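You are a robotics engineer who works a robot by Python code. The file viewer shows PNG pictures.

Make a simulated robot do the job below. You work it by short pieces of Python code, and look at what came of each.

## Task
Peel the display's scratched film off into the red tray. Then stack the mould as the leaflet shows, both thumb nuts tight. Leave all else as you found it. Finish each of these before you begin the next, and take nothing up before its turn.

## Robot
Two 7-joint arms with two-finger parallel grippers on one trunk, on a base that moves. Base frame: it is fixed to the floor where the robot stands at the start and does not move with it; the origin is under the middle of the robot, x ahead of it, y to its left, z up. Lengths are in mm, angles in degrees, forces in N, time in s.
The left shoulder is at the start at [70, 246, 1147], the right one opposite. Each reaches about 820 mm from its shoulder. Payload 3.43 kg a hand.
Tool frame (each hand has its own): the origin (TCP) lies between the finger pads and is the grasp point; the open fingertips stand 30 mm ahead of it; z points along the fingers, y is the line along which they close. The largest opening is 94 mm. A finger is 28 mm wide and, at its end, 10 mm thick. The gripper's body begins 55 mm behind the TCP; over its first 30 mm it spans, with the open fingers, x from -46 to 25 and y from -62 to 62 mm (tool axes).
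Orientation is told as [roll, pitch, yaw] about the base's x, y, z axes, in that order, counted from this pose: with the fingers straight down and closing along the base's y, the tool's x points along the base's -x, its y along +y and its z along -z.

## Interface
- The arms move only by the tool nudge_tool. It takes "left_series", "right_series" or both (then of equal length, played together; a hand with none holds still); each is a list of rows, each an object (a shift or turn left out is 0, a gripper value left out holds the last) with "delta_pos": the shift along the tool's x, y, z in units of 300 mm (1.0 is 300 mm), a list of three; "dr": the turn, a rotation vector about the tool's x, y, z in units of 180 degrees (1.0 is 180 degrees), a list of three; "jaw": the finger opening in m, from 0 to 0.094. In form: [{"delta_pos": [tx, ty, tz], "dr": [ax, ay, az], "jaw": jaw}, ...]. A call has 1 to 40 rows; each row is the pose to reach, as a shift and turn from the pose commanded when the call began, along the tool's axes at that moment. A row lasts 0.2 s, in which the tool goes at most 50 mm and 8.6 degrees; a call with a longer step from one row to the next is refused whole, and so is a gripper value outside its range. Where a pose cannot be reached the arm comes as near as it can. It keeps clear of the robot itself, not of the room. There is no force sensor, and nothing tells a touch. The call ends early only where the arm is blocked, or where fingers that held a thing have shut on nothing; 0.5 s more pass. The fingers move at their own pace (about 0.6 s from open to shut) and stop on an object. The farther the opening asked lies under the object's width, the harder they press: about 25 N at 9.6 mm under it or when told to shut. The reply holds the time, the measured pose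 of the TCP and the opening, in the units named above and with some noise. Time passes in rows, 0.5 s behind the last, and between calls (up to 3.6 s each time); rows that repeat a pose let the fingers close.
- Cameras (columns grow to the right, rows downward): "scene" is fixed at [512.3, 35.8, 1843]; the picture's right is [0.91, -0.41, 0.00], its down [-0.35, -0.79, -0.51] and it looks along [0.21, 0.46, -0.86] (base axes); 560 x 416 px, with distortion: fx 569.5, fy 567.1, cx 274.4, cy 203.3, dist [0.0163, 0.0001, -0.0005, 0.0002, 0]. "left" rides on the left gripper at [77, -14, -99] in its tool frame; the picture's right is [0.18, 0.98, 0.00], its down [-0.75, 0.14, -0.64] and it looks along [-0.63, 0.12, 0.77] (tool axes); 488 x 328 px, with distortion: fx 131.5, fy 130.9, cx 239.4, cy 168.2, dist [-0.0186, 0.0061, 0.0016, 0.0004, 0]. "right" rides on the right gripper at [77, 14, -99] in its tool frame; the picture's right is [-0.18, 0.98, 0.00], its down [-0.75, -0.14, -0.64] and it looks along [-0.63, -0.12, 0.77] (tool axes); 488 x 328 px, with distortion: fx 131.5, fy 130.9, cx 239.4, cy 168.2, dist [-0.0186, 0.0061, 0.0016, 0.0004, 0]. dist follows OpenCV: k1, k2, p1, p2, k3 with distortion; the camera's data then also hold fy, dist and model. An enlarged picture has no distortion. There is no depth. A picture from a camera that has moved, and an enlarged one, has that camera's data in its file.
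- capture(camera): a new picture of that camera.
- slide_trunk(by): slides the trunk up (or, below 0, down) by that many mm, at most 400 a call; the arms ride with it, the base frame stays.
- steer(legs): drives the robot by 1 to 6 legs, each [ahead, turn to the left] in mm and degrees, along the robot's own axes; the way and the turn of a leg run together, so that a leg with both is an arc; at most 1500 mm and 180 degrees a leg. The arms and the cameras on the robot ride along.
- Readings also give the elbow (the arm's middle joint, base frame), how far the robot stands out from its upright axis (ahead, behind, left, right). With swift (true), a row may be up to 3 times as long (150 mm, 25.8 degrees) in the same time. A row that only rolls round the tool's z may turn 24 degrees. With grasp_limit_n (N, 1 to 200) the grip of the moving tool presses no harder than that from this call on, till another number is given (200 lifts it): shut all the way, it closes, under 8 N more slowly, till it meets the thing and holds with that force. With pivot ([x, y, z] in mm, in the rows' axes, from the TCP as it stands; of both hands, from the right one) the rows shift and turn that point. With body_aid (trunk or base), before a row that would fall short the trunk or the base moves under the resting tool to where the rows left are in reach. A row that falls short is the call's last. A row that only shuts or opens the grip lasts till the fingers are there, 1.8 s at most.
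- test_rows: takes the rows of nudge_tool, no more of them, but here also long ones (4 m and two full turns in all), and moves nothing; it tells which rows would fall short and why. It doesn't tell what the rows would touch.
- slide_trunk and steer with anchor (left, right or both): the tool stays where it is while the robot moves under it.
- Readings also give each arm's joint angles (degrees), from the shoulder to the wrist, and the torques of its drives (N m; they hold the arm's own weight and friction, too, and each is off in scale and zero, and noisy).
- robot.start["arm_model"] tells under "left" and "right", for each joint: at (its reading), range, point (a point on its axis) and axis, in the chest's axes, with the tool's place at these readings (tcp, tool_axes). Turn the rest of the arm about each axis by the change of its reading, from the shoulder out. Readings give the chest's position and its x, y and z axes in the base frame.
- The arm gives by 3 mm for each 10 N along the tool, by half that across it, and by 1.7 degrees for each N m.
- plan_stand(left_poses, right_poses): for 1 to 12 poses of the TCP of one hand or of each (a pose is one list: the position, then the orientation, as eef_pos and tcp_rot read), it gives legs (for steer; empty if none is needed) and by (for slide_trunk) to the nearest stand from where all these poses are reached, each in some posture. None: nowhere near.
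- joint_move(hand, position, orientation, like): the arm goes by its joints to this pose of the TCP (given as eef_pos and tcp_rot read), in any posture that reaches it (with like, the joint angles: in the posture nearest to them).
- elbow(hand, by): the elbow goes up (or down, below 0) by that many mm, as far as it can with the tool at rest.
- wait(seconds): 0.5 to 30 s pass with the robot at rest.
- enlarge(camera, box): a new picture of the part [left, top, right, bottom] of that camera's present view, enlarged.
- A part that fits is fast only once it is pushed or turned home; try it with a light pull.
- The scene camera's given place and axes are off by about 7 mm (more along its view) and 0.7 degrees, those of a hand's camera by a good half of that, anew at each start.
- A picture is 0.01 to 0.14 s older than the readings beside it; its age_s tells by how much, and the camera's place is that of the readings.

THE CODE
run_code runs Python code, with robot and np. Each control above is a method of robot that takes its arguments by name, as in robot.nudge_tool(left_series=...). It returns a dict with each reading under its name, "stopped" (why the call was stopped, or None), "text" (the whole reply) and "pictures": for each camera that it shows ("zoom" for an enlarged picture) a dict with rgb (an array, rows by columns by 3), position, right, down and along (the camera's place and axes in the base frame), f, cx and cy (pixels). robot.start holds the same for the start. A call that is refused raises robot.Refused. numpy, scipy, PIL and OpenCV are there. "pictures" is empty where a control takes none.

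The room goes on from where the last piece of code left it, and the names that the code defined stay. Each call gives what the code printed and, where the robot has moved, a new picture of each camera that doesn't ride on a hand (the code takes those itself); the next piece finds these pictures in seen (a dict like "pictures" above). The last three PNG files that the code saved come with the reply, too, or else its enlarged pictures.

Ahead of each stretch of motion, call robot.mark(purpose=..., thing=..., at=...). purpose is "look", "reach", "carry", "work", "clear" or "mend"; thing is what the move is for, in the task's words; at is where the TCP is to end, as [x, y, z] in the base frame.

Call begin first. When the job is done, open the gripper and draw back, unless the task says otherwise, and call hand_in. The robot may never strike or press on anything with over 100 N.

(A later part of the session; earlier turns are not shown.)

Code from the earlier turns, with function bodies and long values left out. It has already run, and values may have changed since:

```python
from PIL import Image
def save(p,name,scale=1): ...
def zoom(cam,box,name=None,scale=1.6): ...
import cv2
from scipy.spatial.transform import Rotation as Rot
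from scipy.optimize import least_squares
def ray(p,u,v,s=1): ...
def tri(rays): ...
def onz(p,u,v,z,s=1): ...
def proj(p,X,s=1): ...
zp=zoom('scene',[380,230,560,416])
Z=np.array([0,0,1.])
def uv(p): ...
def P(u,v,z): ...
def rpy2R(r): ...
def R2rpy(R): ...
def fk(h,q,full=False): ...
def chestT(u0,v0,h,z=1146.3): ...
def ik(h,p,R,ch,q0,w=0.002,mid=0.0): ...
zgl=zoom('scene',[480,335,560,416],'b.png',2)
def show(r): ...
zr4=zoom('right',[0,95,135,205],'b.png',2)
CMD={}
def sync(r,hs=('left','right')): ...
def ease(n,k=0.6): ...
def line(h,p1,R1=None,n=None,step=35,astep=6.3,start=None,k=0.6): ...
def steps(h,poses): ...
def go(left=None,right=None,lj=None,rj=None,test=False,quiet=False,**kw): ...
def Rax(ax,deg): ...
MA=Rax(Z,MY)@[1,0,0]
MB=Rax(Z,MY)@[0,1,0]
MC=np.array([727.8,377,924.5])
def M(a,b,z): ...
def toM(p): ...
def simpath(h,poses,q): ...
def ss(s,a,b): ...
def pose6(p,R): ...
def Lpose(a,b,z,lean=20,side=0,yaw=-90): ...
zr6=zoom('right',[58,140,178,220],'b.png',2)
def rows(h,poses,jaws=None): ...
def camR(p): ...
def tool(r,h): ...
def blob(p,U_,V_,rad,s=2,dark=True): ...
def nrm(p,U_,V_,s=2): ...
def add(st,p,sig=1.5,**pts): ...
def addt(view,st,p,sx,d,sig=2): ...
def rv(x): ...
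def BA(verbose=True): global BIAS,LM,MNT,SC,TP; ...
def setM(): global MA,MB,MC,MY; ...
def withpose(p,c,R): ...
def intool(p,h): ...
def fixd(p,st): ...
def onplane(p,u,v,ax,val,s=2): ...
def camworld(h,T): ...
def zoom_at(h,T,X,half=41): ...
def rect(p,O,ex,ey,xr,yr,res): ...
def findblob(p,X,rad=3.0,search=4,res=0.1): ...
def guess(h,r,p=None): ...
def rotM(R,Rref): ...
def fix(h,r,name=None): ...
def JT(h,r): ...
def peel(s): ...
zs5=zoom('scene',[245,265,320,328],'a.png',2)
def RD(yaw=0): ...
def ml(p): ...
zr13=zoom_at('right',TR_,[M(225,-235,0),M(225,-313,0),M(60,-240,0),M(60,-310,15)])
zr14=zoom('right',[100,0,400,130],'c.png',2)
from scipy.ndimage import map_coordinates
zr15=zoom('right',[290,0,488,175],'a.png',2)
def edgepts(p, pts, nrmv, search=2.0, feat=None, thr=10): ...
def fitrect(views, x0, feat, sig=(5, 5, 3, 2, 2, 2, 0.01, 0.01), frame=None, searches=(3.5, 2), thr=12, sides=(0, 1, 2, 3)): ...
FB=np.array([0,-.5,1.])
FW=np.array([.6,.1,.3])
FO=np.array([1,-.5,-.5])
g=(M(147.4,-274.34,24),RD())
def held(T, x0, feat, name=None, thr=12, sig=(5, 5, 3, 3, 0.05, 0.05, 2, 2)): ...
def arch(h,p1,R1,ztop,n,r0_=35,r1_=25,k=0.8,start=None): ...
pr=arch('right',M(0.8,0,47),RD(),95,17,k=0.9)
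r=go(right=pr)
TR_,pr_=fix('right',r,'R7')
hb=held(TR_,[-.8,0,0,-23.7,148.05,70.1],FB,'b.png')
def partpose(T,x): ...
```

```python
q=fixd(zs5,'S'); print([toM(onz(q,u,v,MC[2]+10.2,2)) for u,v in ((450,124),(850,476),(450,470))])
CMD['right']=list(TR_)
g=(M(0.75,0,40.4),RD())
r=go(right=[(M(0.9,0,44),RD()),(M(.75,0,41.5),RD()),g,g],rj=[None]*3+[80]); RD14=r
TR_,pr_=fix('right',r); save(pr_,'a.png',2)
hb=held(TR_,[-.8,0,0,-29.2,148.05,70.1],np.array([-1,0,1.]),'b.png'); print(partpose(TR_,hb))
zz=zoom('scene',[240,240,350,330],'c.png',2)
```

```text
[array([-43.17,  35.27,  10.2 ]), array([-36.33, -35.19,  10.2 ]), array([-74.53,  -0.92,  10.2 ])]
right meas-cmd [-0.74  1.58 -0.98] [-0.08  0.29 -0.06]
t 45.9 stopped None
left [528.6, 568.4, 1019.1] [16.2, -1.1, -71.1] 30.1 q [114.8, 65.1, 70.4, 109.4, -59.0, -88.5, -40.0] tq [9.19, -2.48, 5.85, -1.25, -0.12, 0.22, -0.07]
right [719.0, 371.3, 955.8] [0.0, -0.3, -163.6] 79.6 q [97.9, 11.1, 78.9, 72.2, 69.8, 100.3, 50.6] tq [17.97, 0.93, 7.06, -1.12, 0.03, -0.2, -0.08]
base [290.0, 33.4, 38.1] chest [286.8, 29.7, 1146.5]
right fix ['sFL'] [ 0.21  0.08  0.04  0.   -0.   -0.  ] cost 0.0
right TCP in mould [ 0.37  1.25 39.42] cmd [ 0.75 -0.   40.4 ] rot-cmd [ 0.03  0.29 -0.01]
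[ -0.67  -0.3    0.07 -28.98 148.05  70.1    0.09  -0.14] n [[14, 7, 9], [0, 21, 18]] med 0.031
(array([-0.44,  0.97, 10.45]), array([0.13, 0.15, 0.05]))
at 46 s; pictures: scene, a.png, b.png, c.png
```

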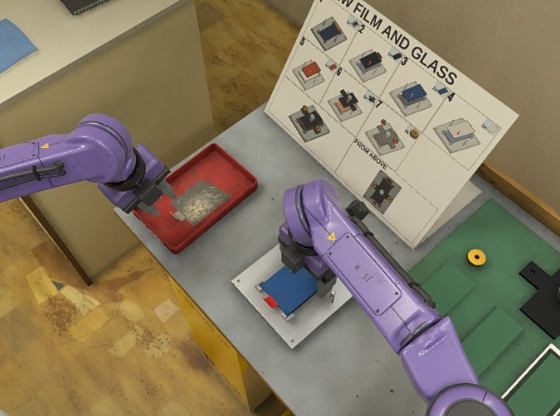

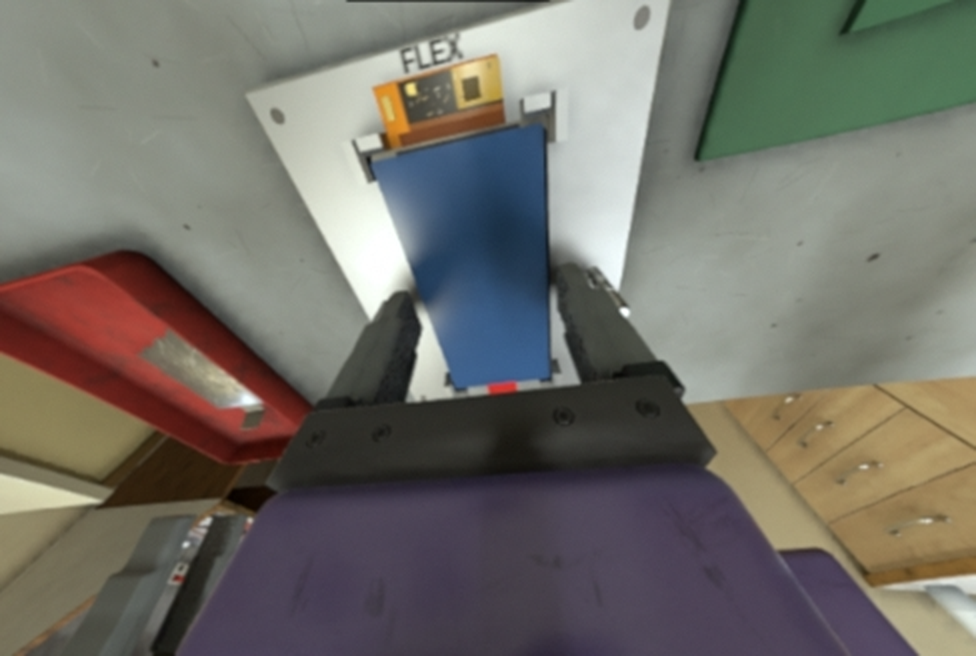

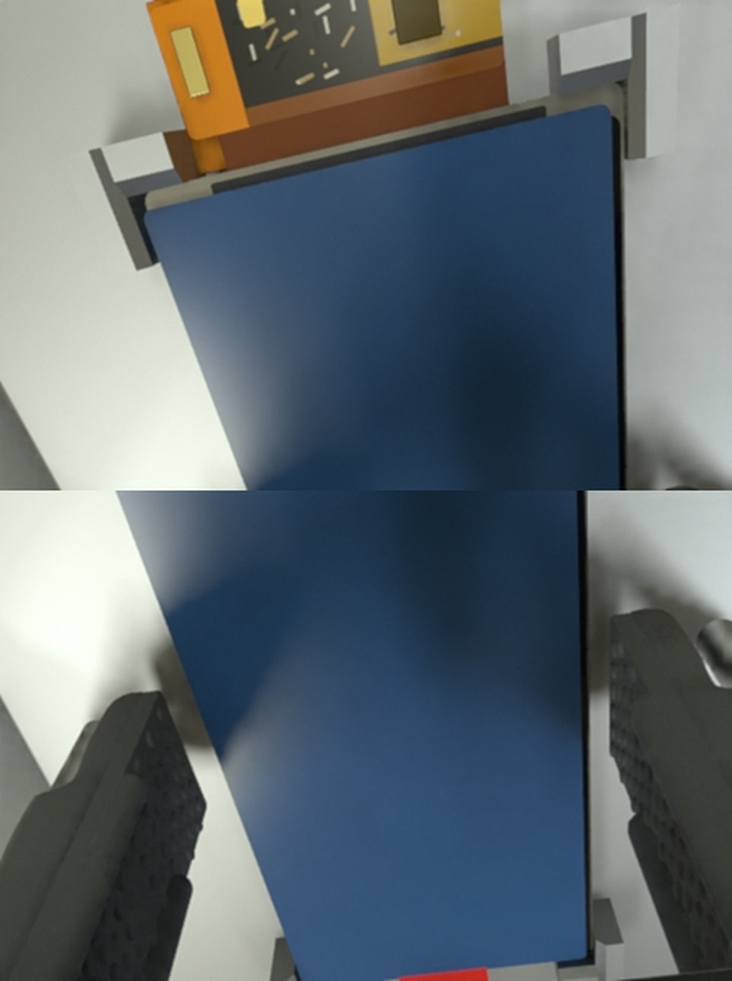

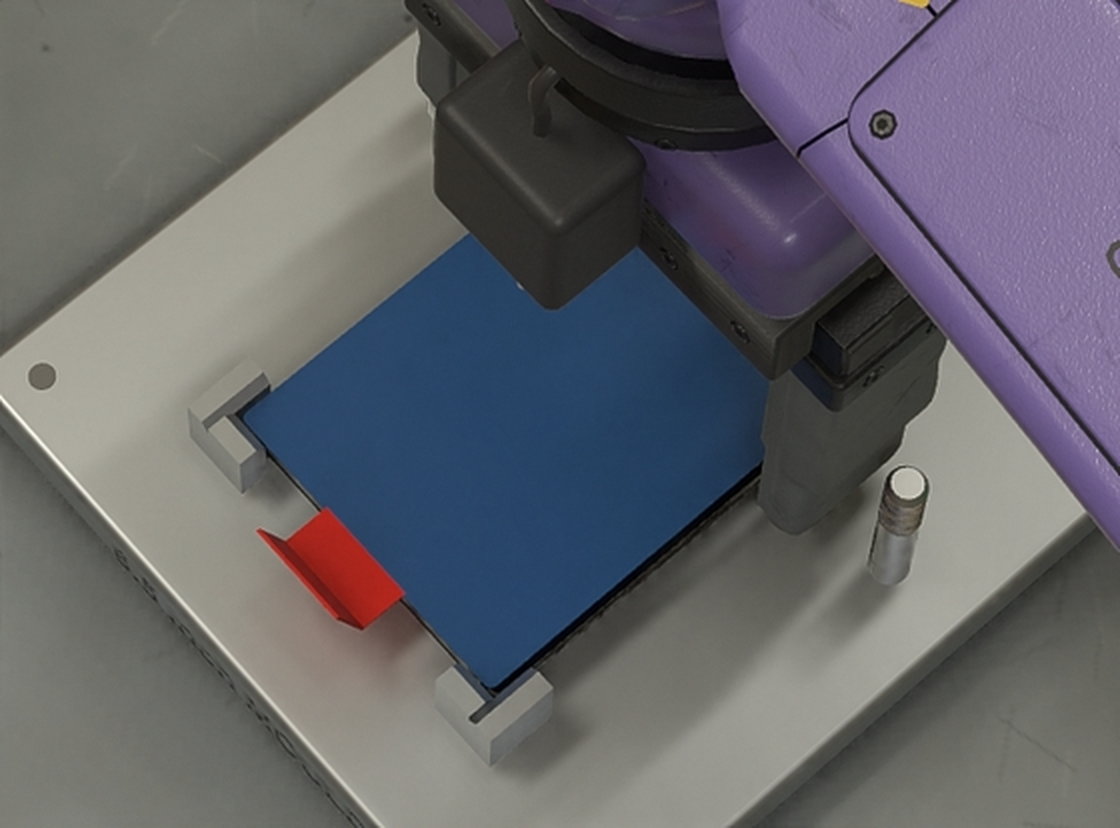

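```python
CMD['right'][0]=CMD['right'][0]-0.4*MA+0.5*MB-0.3*Z
def blend(h,T,k=0.35):
    CMD[h]=[CMD[h][0]+k*(T[0]-CMD[h][0]),Rot.from_rotvec(k*Rot.from_matrix(T[1]@CMD[h][1].T).as_rotvec()).as_matrix()@CMD[h][1]]
g=(M(145.1,-383.3,26.3),RD())
robot.mark(purpose='reach',thing='the glass',at=ml(g[0]))
pr=arch('right',*g,92,19,r0_=18,r1_=35,k=0.9); print(steps('right',pr)); print(np.array([toM(p) for p,_ in pr[:5]+pr[-5:]]))
r=go(right=pr,rj=[None]*6+[86]*13); RD15=r
TR_,pr_=fix('right',r); save(pr_,'a.png',2)
hg=held(TR_,[0,0,0,-25.8,150,71.3],FW,'b.png',thr=40,sig=(5,5,3,1,.3,1,.15,.15)); print(partpose(TR_,hg))
zs6=zoom('scene',[245,222,375,330],'c.png',2)
fitrect([fixd(zs6,'S')],[0,1,0,11,148,70],np.array([-1,0,1.]),sig=(5,5,3,.3,.2,.2,.01,.01))
```

```text
(np.float64(38.23532683605448), np.float64(0.0))
[[   0.35    0.5    46.36]
 [   0.35    0.5    59.33]
 [   0.71   -0.45   78.05]
 [   8.08  -20.     88.5 ]
 [  18.02  -46.36   91.57]
 [ 140.61 -371.41   84.31]
 [ 144.9  -382.77   64.39]
 [ 145.1  -383.3    45.53]
 [ 145.1  -383.3    32.56]
 [ 145.1  -383.3    26.3 ]]
right meas-cmd [ 1.23 -0.02 -0.78] [ 0.2   0.37 -0.06]
t 50.1 stopped None
left [528.8, 568.2, 1019.1] [16.2, -1.1, -71.1] 30.1 q [114.7, 65.1, 70.4, 109.4, -59.1, -88.3, -40.0] tq [9.1, -2.48, 5.95, -1.13, -0.11, 0.2, -0.05]
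right [968.0, 43.0, 941.9] [-0.3, -0.3, -163.6] 85.2 q [106.0, 63.5, 66.4, 84.6, 68.4, 98.0, 10.9] tq [14.27, -2.19, 7.84, -0.57, -0.07, -0.15, -0.04]
base [290.0, 33.4, 38.1] chest [286.0, 30.4, 1147.3]
right fix ['sFR'] [-0.63 -0.28  0.48  0.02  0.01  0.04] cost 0.7
right TCP in mould [ 146.5  -383.96   25.96] cmd [ 145.1 -383.3   26.3] rot-cmd [ 0.3   0.33 -0.04]
[ -1.29   1.05   0.14 -25.63 150.    71.55  -0.    -0.16] n [[14, 7, 9], [0, 21, 18]] med 0.017
(array([ 145.06, -382.78,    0.34]), array([0.3 , 0.16, 0.1 ]))
[ -0.01   0.3    0.04  11.12 148.24  70.17   0.    -0.  ] n [[13, 12, 24, 24]] med 0.038
at 50 s; pictures: scene, a.png, b.png, c.png
```

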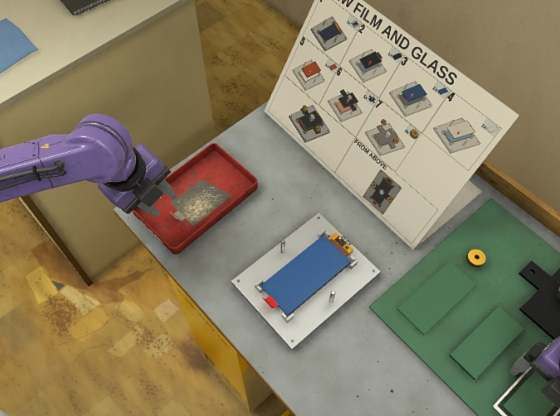

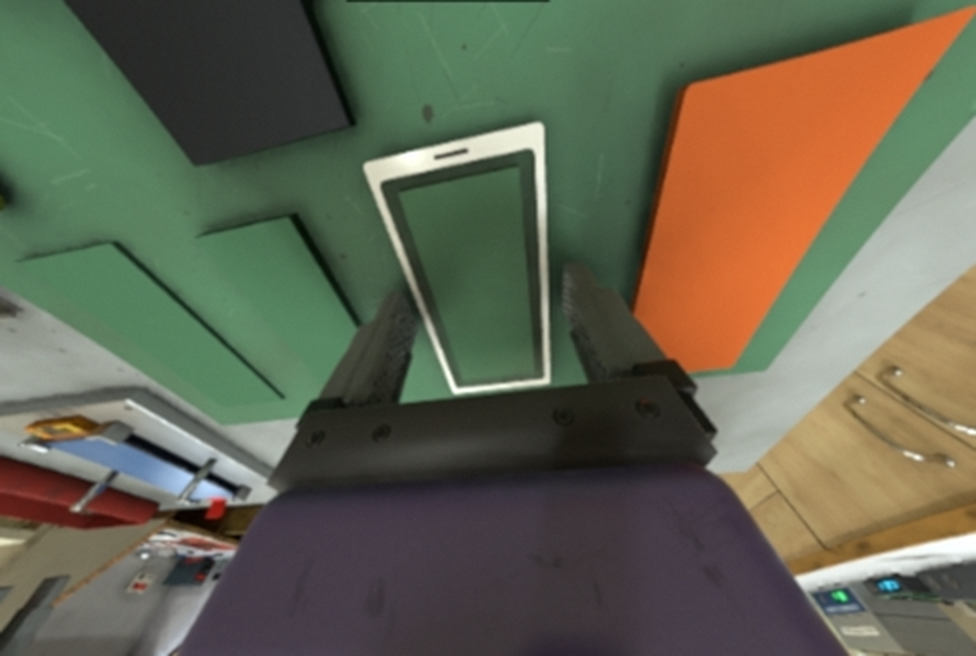

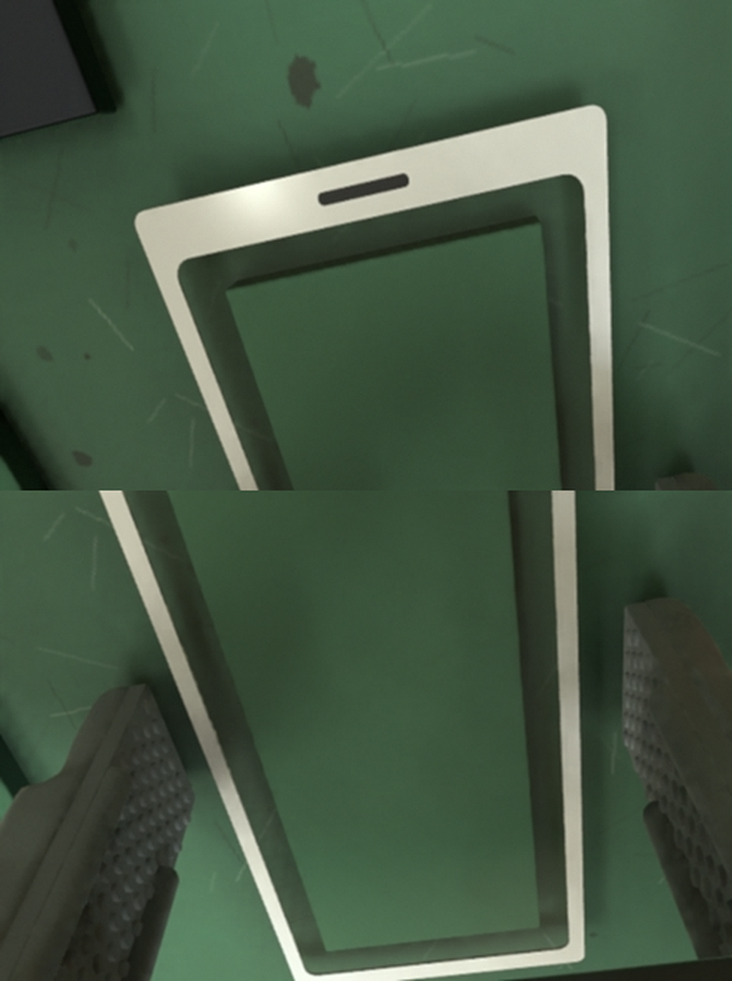

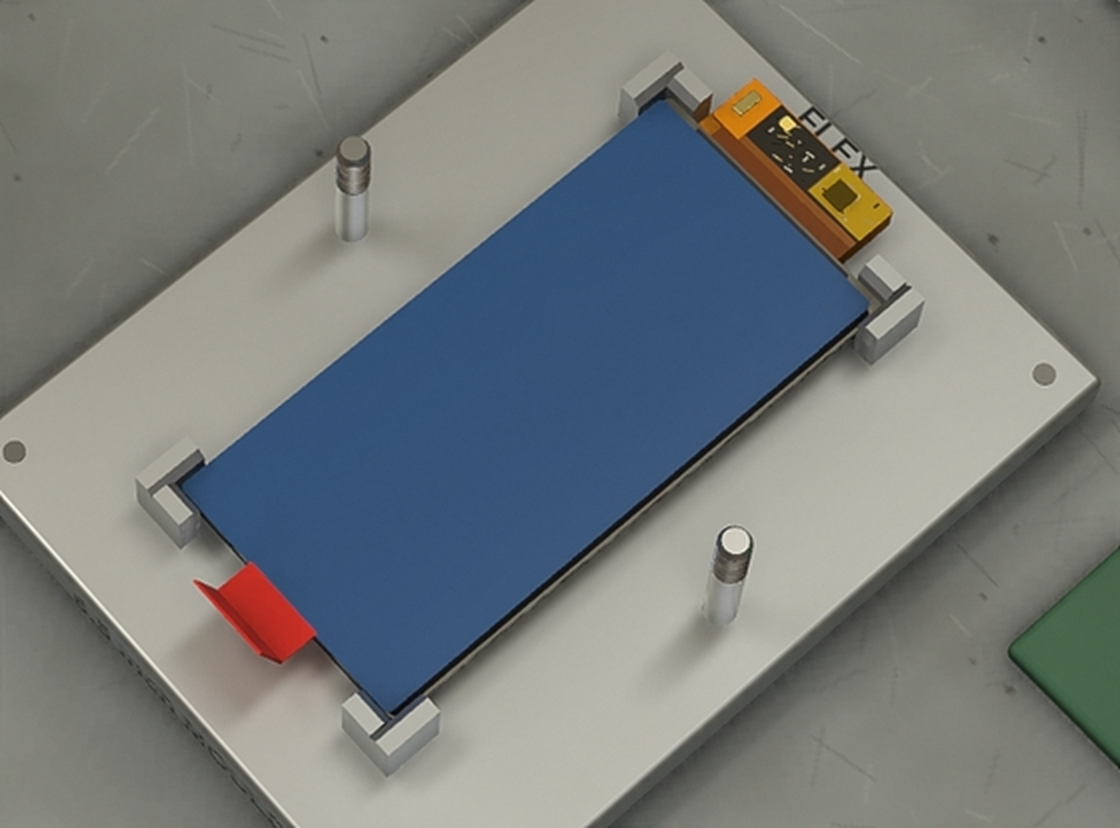

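```python
zr16=zoom('right',[300,0,488,195]); T16=TR_
xo=fitrect([withpose(zr16,*camworld('right',T16)),fixd(zr15,'R6')],[146,-498.5,0,4.5,148,70.5],FO,sig=(5,5,3,1,2,2,.01,.01),searches=(5,4))
g=(M(144.8,-382.9,26.3),RD())
r=go(right=[g],rj=[0],grasp_limit_n=8,quiet=True); print(r['right_gripper_width'])
assert 68<r['right_gripper_width']<73
hg0=held(TR_,[-1,0,0,-25.6,150,71.5],FW,thr=40,sig=(5,5,3,1,.05,.05,1,1))
robot.mark(purpose='carry',thing='the glass, onto the new film in the mould',at=ml(M(1,0,38)))
pr=arch('right',M(-hg0[0],-hg0[1],47),RD(),95,20,k=0.92); print(steps('right',pr))
r=go(right=pr); RD16=r
TR_,pr_=fix('right',r,'R8'); save(pr_,'a.png',2)
hg=held(TR_,hg0,np.array([1.5,0,-1]),'b.png',thr=8,sig=(5,5,3,1,.05,.05,1,1)); print(partpose(TR_,hg),partpose(TR_,hg0))
zz=zoom('scene',[240,240,350,330],'c.png',2)
```

```text
[ 147.73 -497.09   -0.06    6.7   147.64   70.3     0.     -0.  ] n [[14, 1, 16, 24], [4, 14, 23, 15]] med 0.08
71.1
[ -0.98   0.02   0.14 -24.6  150.    71.5    0.22  -0.22] n [[14, 7, 9], [0, 18, 18]] med 0.019
(np.float64(36.05963266455617), np.float64(0.0))
right meas-cmd [ 0.93  2.43 -1.68] [0.04 0.22 0.44]
t 56.0 stopped None
left [528.6, 568.4, 1019.0] [16.3, -1.1, -71.2] 30.1 q [114.6, 65.1, 70.3, 109.4, -59.2, -88.2, -40.0] tq [9.09, -2.2, 5.87, -1.31, -0.1, 0.21, -0.08]
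right [720.9, 372.2, 961.7] [-0.1, -0.2, -163.1] 71.0 q [97.7, 11.3, 79.9, 72.1, 68.7, 101.4, 49.5] tq [18.16, 1.21, 7.31, -0.6, -0.12, -0.18, 0.02]
base [290.0, 33.4, 38.1] chest [286.7, 30.9, 1145.9]
right fix ['sNL', 'sFL', 'sFR'] [ 0.37 -0.7   0.61 -0.13 -0.05 -0.1 ] cost 6.6
right TCP in mould [ 1.65  0.39 46.46] cmd [ 0.98 -0.02 47.  ] rot-cmd [-0.03  0.14  0.28]
[ -0.95   0.04   0.17 -24.8  150.    71.5    0.08  -0.3 ] n [[14, 7, 8], [0, 16, 17]] med 0.036
(array([ 0.64,  0.42, 21.66]), array([ 0.04, -0.16,  0.45])) (array([ 0.62,  0.39, 21.86]), array([ 0.19, -0.08,  0.42]))
at 56 s; pictures: scene, a.png, b.png, c.png
```

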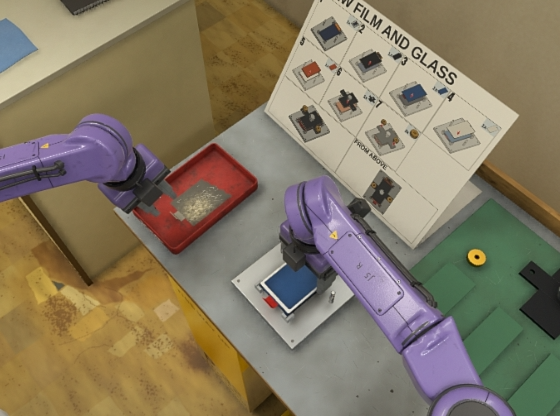

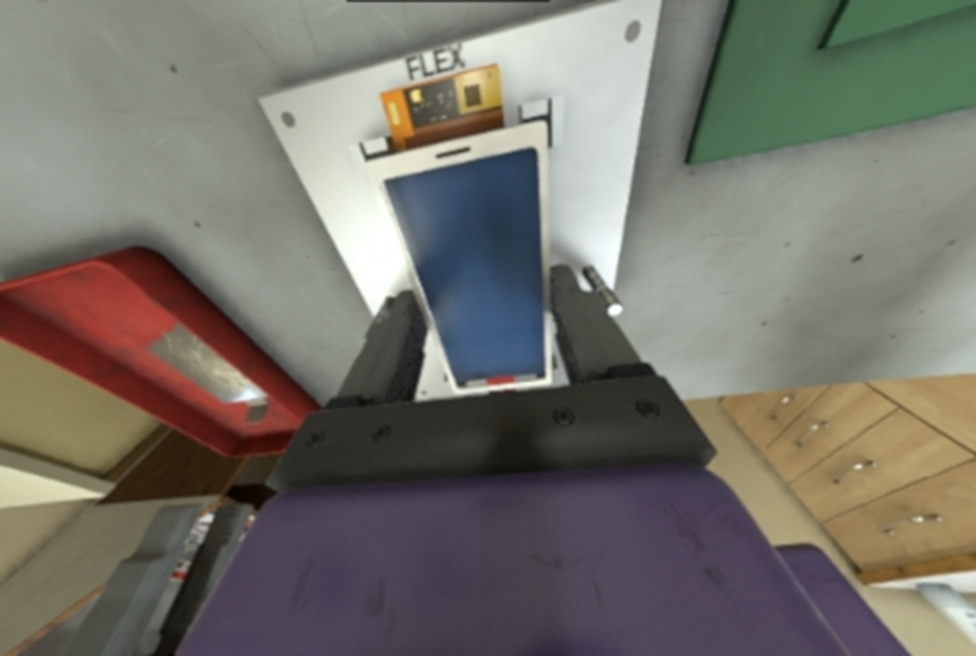

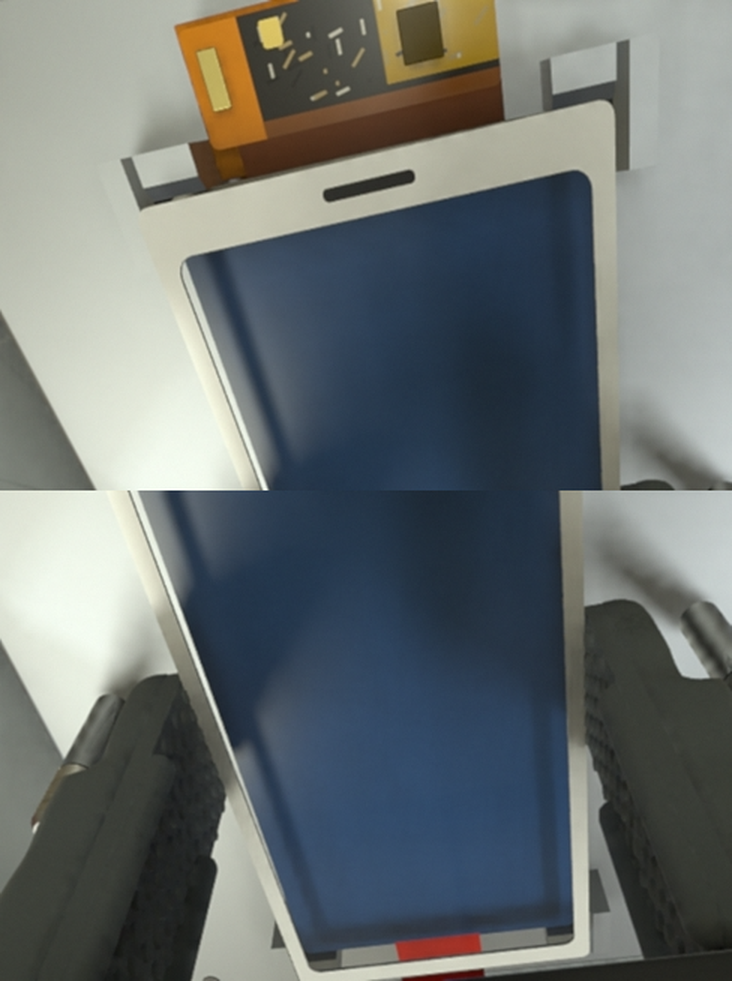

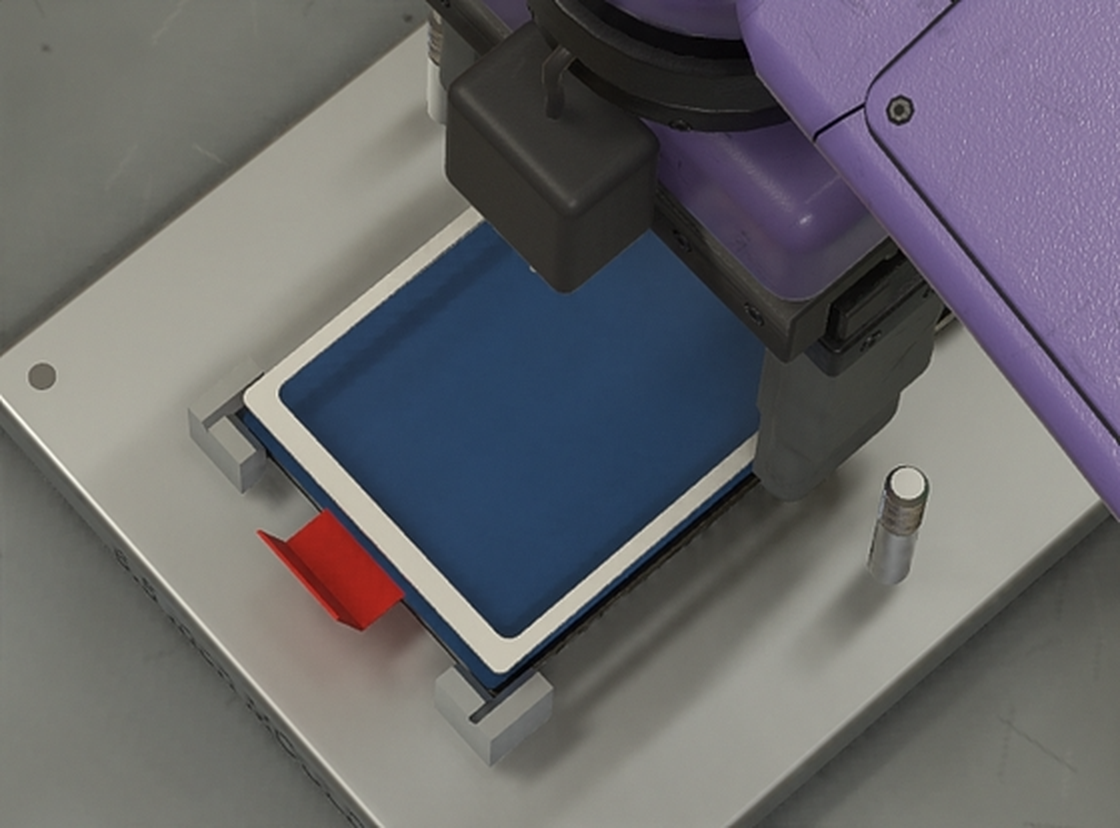

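```python
blend('right',TR_,0.55)
g=(M(0.95,-0.04,40.3),RD(-0.15))
r=go(right=[(M(0.95,0,43.5),g[1]),(M(.95,0,41.2),g[1]),g,g],rj=[None]*3+[80]); RD17=r
TR_,pr_=fix('right',r); save(pr_,'a.png',2)
hg=held(TR_,[-1,0,0,-28.2,150,71.5],np.array([1.5,0,-1]),'b.png',thr=8); print(partpose(TR_,hg))
zz=zoom('scene',[240,240,350,330],'c.png',2)
```

```text
right meas-cmd [ 0.65 -0.64 -0.48] [-0.08  0.29 -0.01]
t 57.0 stopped None
left [528.6, 568.2, 1019.2] [16.3, -1.1, -71.2] 30.1 q [114.6, 65.1, 70.3, 109.4, -59.2, -88.2, -40.0] tq [8.94, -2.38, 5.96, -1.2, -0.1, 0.19, -0.05]
right [720.6, 369.1, 956.2] [0.0, -0.3, -163.7] 80.0 q [97.1, 11.6, 79.8, 72.7, 68.4, 100.8, 50.7] tq [18.3, 1.46, 7.07, -0.74, -0.08, -0.06, -0.08]
base [290.0, 33.4, 38.1] chest [286.7, 30.7, 1145.9]
right fix ['sFL'] [-0.39  0.44  0.3   0.01 -0.    0.01] cost 0.4
right TCP in mould [ 0.79 -0.75 40.2 ] cmd [ 0.95 -0.04 40.3 ] rot-cmd [ 0.07  0.24 -0.01]
[ -0.13   0.95   0.16 -28.87 150.    71.5   -0.43   0.01] n [[14, 6, 9], [0, 15, 18]] med 0.038
(array([ 0.54,  0.23, 11.33]), array([-0.36,  0.25,  0.  ]))
at 57 s; pictures: scene, a.png, b.png, c.png
```

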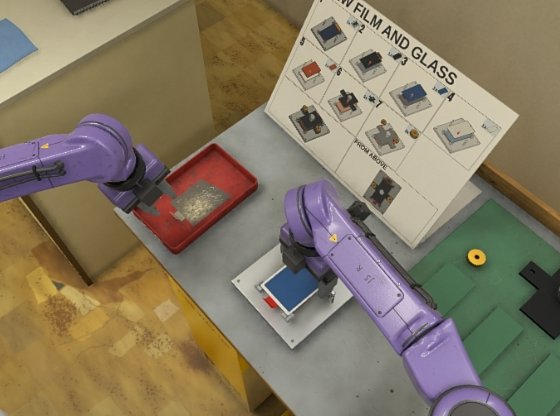

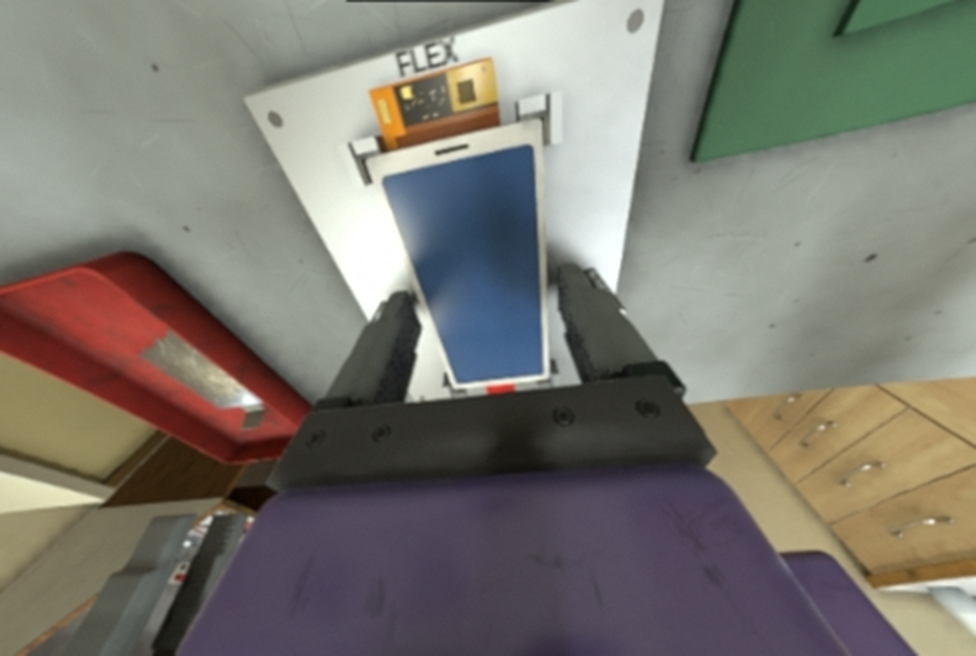

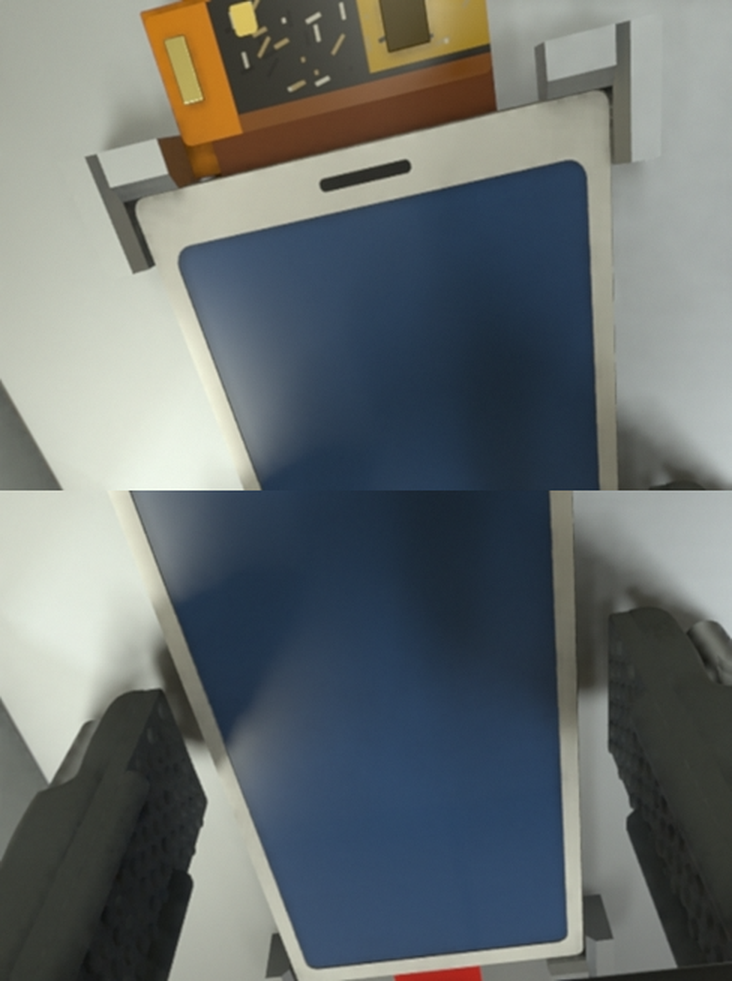

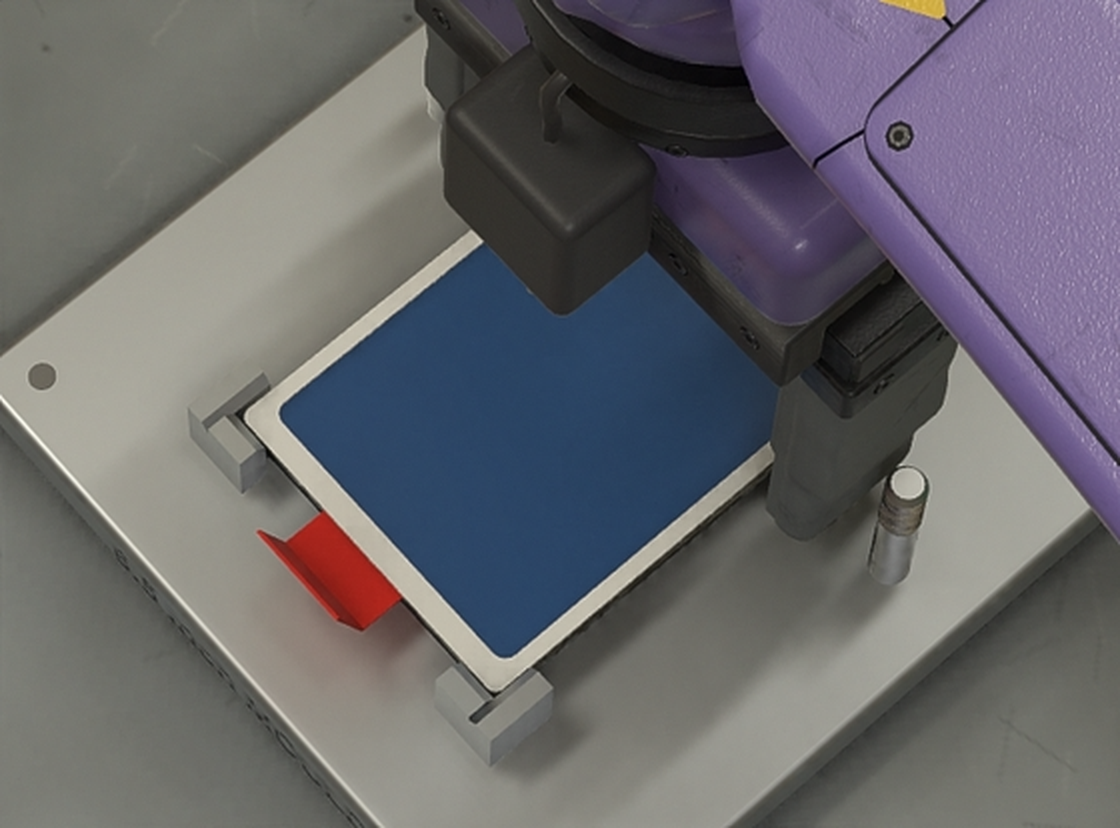

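```python
blend('right',TR_,0.35)
g=(M(147.3,-497.3,29.2),RD())
robot.mark(purpose='reach',thing='the orange pad',at=ml(g[0]))
pr=arch('right',*g,95,21,r0_=18,r1_=35,k=0.92); print(steps('right',pr))
r=go(right=pr,rj=[None]*6+[86]*15); RD18=r
TR_,pr_=fix('right',r,'R9'); save(pr_,'a.png',2)
ho=held(TR_,[0,0,0,-23.5,148,70.3],FO,'b.png',sig=(5,5,3,1,.3,1,.15,.15)); print(partpose(TR_,ho))
zs7=zoom('scene',[245,222,375,330],'c.png',2)
```

```text
(np.float64(42.54020451902475), np.float64(0.012195661443092526))
right meas-cmd [-1.87  2.99  0.12] [ 0.26  0.18 -0.16]
t 61.6 stopped None
left [528.9, 568.1, 1019.2] [16.2, -1.0, -71.2] 30.1 q [114.7, 65.1, 70.4, 109.4, -59.1, -88.3, -40.0] tq [9.04, -2.86, 5.77, -1.25, -0.09, 0.21, -0.05]
right [999.3, -62.7, 945.7] [-0.3, -0.1, -163.7] 86.0 q [110.9, 75.3, 62.7, 82.5, 65.2, 100.8, -3.6] tq [11.74, -4.3, 7.56, -0.21, -0.04, -0.2, 0.02]
base [290.0, 33.4, 38.1] chest [287.0, 31.5, 1146.6]
right fix ['sNR'] [ 0.   -0.14 -0.38 -0.02 -0.02  0.01] cost 0.2
right TCP in mould [ 146.85 -496.03   28.97] cmd [ 147.3 -497.3   29.2] rot-cmd [ 0.31  0.09 -0.18]
[  0.69   0.     0.26 -23.5  148.    70.3    0.     0.  ] n [[13, 0, 0], [0, 0, 0]] med 0.006
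(array([ 147.5 , -495.9 ,    5.47]), array([0.31, 0.09, 0.07]))
at 62 s; pictures: scene, a.png, b.png, c.png
```

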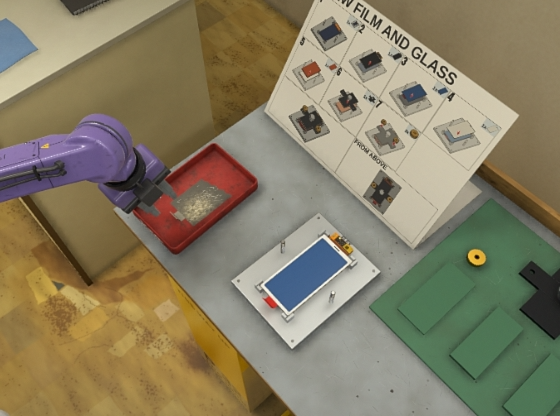

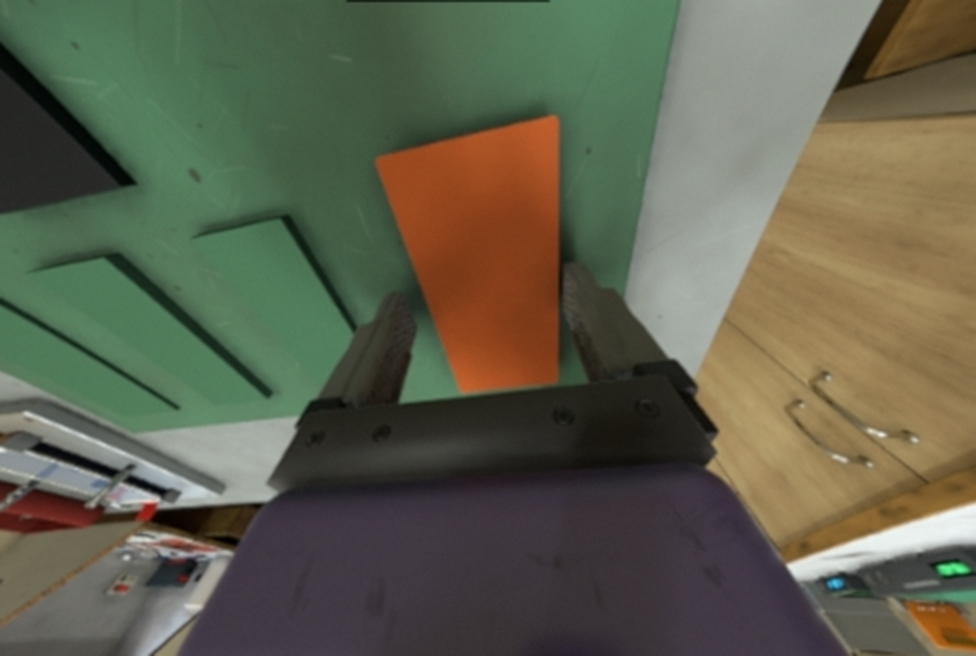

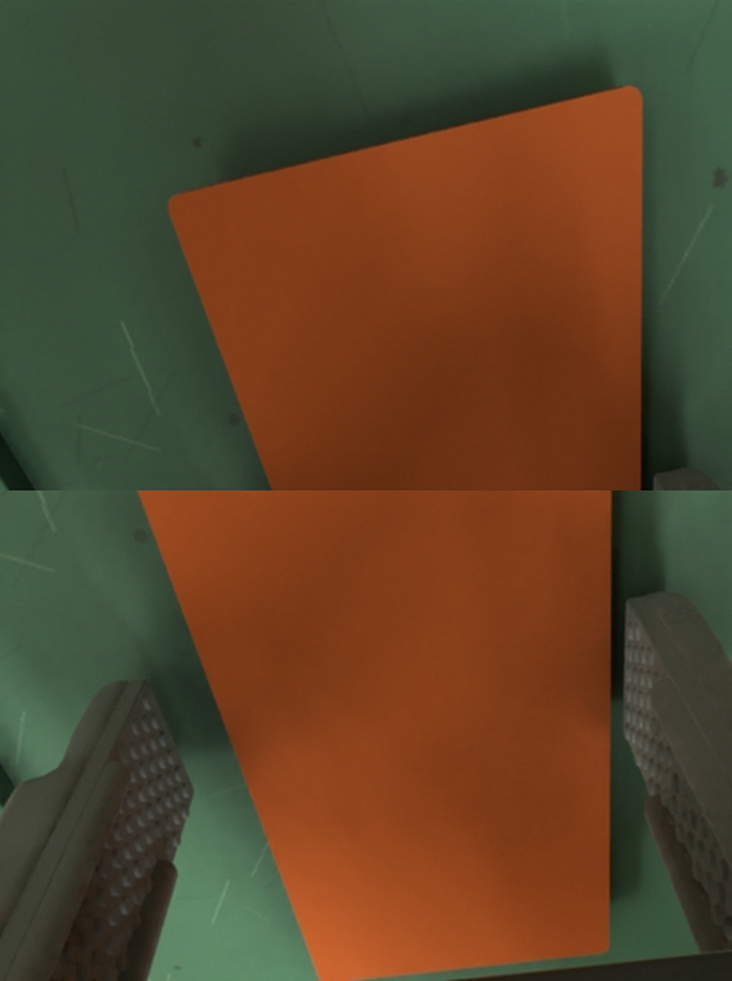

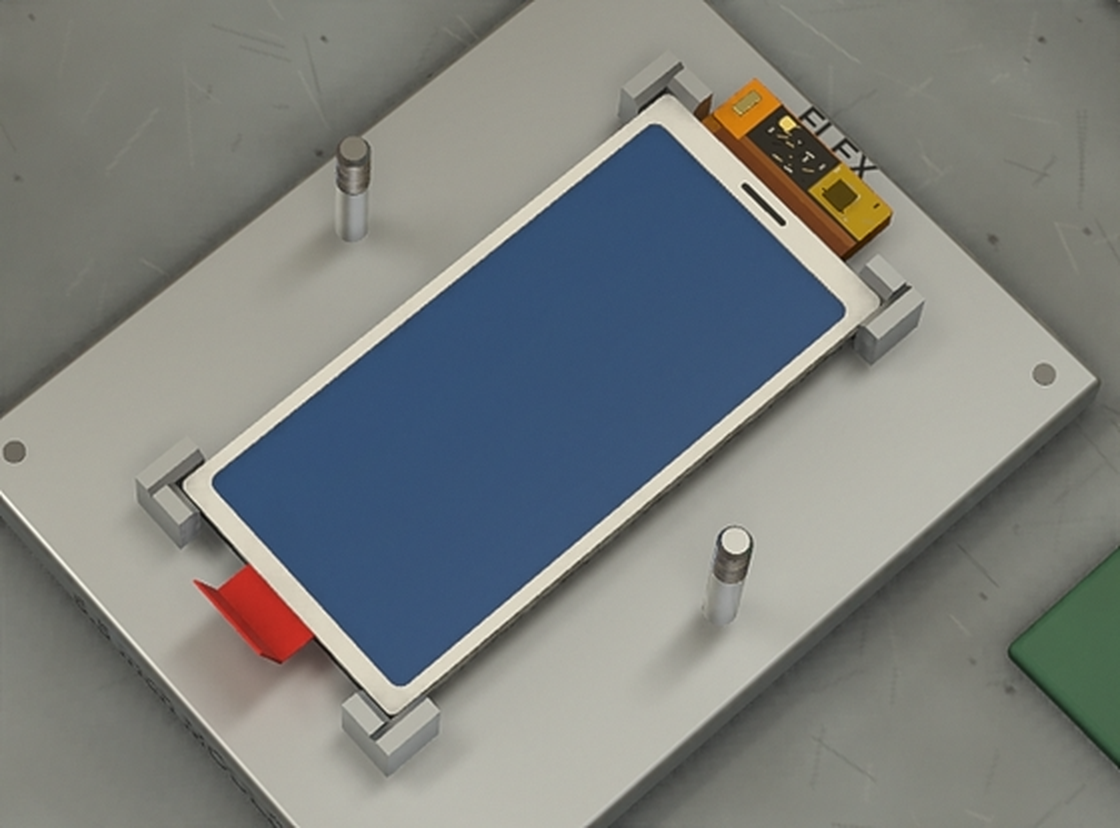

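```python
zr17=zoom('right',[150,48,330,202]); zr18=zoom('right',[215,165,297,220])
TF=(np.zeros(3),np.diag([1.,-1,-1]))
ho=fitrect([intool(zr17,'right'),intool(zr18,'right')],[0.7,-4,0.2,-23.5,148,70],FO,sig=(5,5,3,.5,3,3,.1,.1),frame=TF,searches=(4,3)); print(partpose(TR_,ho))
```

```text
[  0.74  -4.64   0.24 -23.46 148.14  70.38  -0.12  -0.08] n [[14, 11, 24, 24], [0, 14, 9, 7]] med 0.052
(array([ 147.54, -500.55,    5.48]), array([0.19, 0.01, 0.05]))
at 62 s; pictures: 259_zoom.png, 260_zoom.png
```

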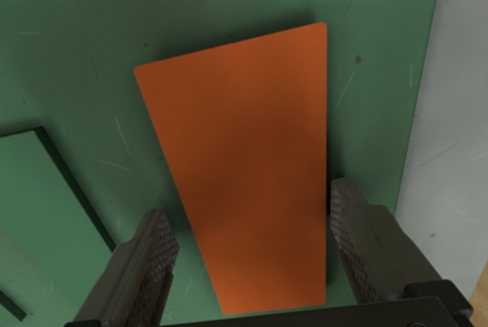

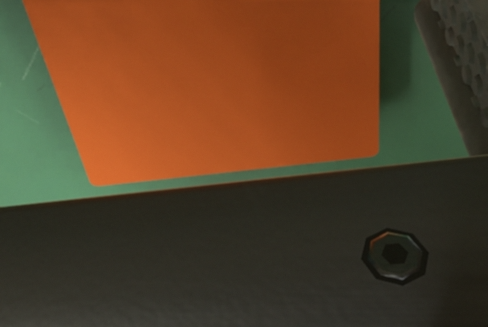

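```python
g=(M(147.6,-501.2,29.0),RD())
r=go(right=[g,g],rj=[None,0],grasp_limit_n=12,quiet=True); print(r['right_gripper_width'])
assert 66<r['right_gripper_width']<73
ho0=held(TR_,[0.3,0,0,-23.4,148.1,70.3],FO,sig=(5,5,3,1,.05,.05,1,1))
robot.mark(purpose='carry',thing='the orange pad, onto the glass in the mould',at=ml(M(0,0,41)))
pr=arch('right',M(-ho0[0],-ho0[1],49),RD(-0.1),98,22,k=0.92); print(steps('right',pr))
r=go(right=pr); RD19=r
TR_,pr_=fix('right',r,'R10'); save(pr_,'a.png',2)
ho=held(TR_,ho0,FO,'b.png',sig=(5,5,3,1,.05,.05,1,1)); print(partpose(TR_,ho),partpose(TR_,ho0))
zz=zoom('scene',[240,240,350,330],'c.png',2)
```

```text
70.6
[  0.62  -0.17   0.18 -22.27 148.1   70.3    0.27  -0.  ] n [[14, 7, 9], [0, 20, 18]] med 0.028
(np.float64(40.41903256543852), np.float64(0.0066190833959430375))
right meas-cmd [-1.89  1.5   1.02] [ 0.    0.   -0.16]
t 68.2 stopped None
left [528.7, 568.4, 1019.0] [16.1, -1.1, -71.1] 30.1 q [114.7, 65.1, 70.4, 109.4, -59.1, -88.3, -40.0] tq [8.99, -2.23, 5.78, -1.31, -0.05, 0.18, -0.06]
right [716.5, 371.0, 966.4] [0.0, 0.0, -163.8] 70.5 q [99.1, 11.3, 78.9, 72.9, 70.1, 100.9, 50.8] tq [18.02, 1.32, 7.06, -1.41, -0.01, -0.12, -0.04]
base [290.0, 33.4, 38.1] chest [286.8, 31.7, 1146.8]
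right fix ['sFL'] [ 0.66 -0.06 -0.06 -0.   -0.   -0.01] cost 0.4
right TCP in mould [-1.43  0.73 49.63] cmd [-0.62  0.17 49.  ] rot-cmd [-0.03  0.01 -0.11]
[  0.6   -0.12   0.19 -22.83 148.1   70.3    0.13   0.12] n [[14, 7, 9], [0, 20, 18]] med 0.032
(array([-0.83,  0.6 , 26.8 ]), array([ 0.1 ,  0.12, -0.02])) (array([-0.81,  0.55, 27.35]), array([ 0.24,  0.01, -0.03]))
at 68 s; pictures: scene, a.png, b.png, c.png
```

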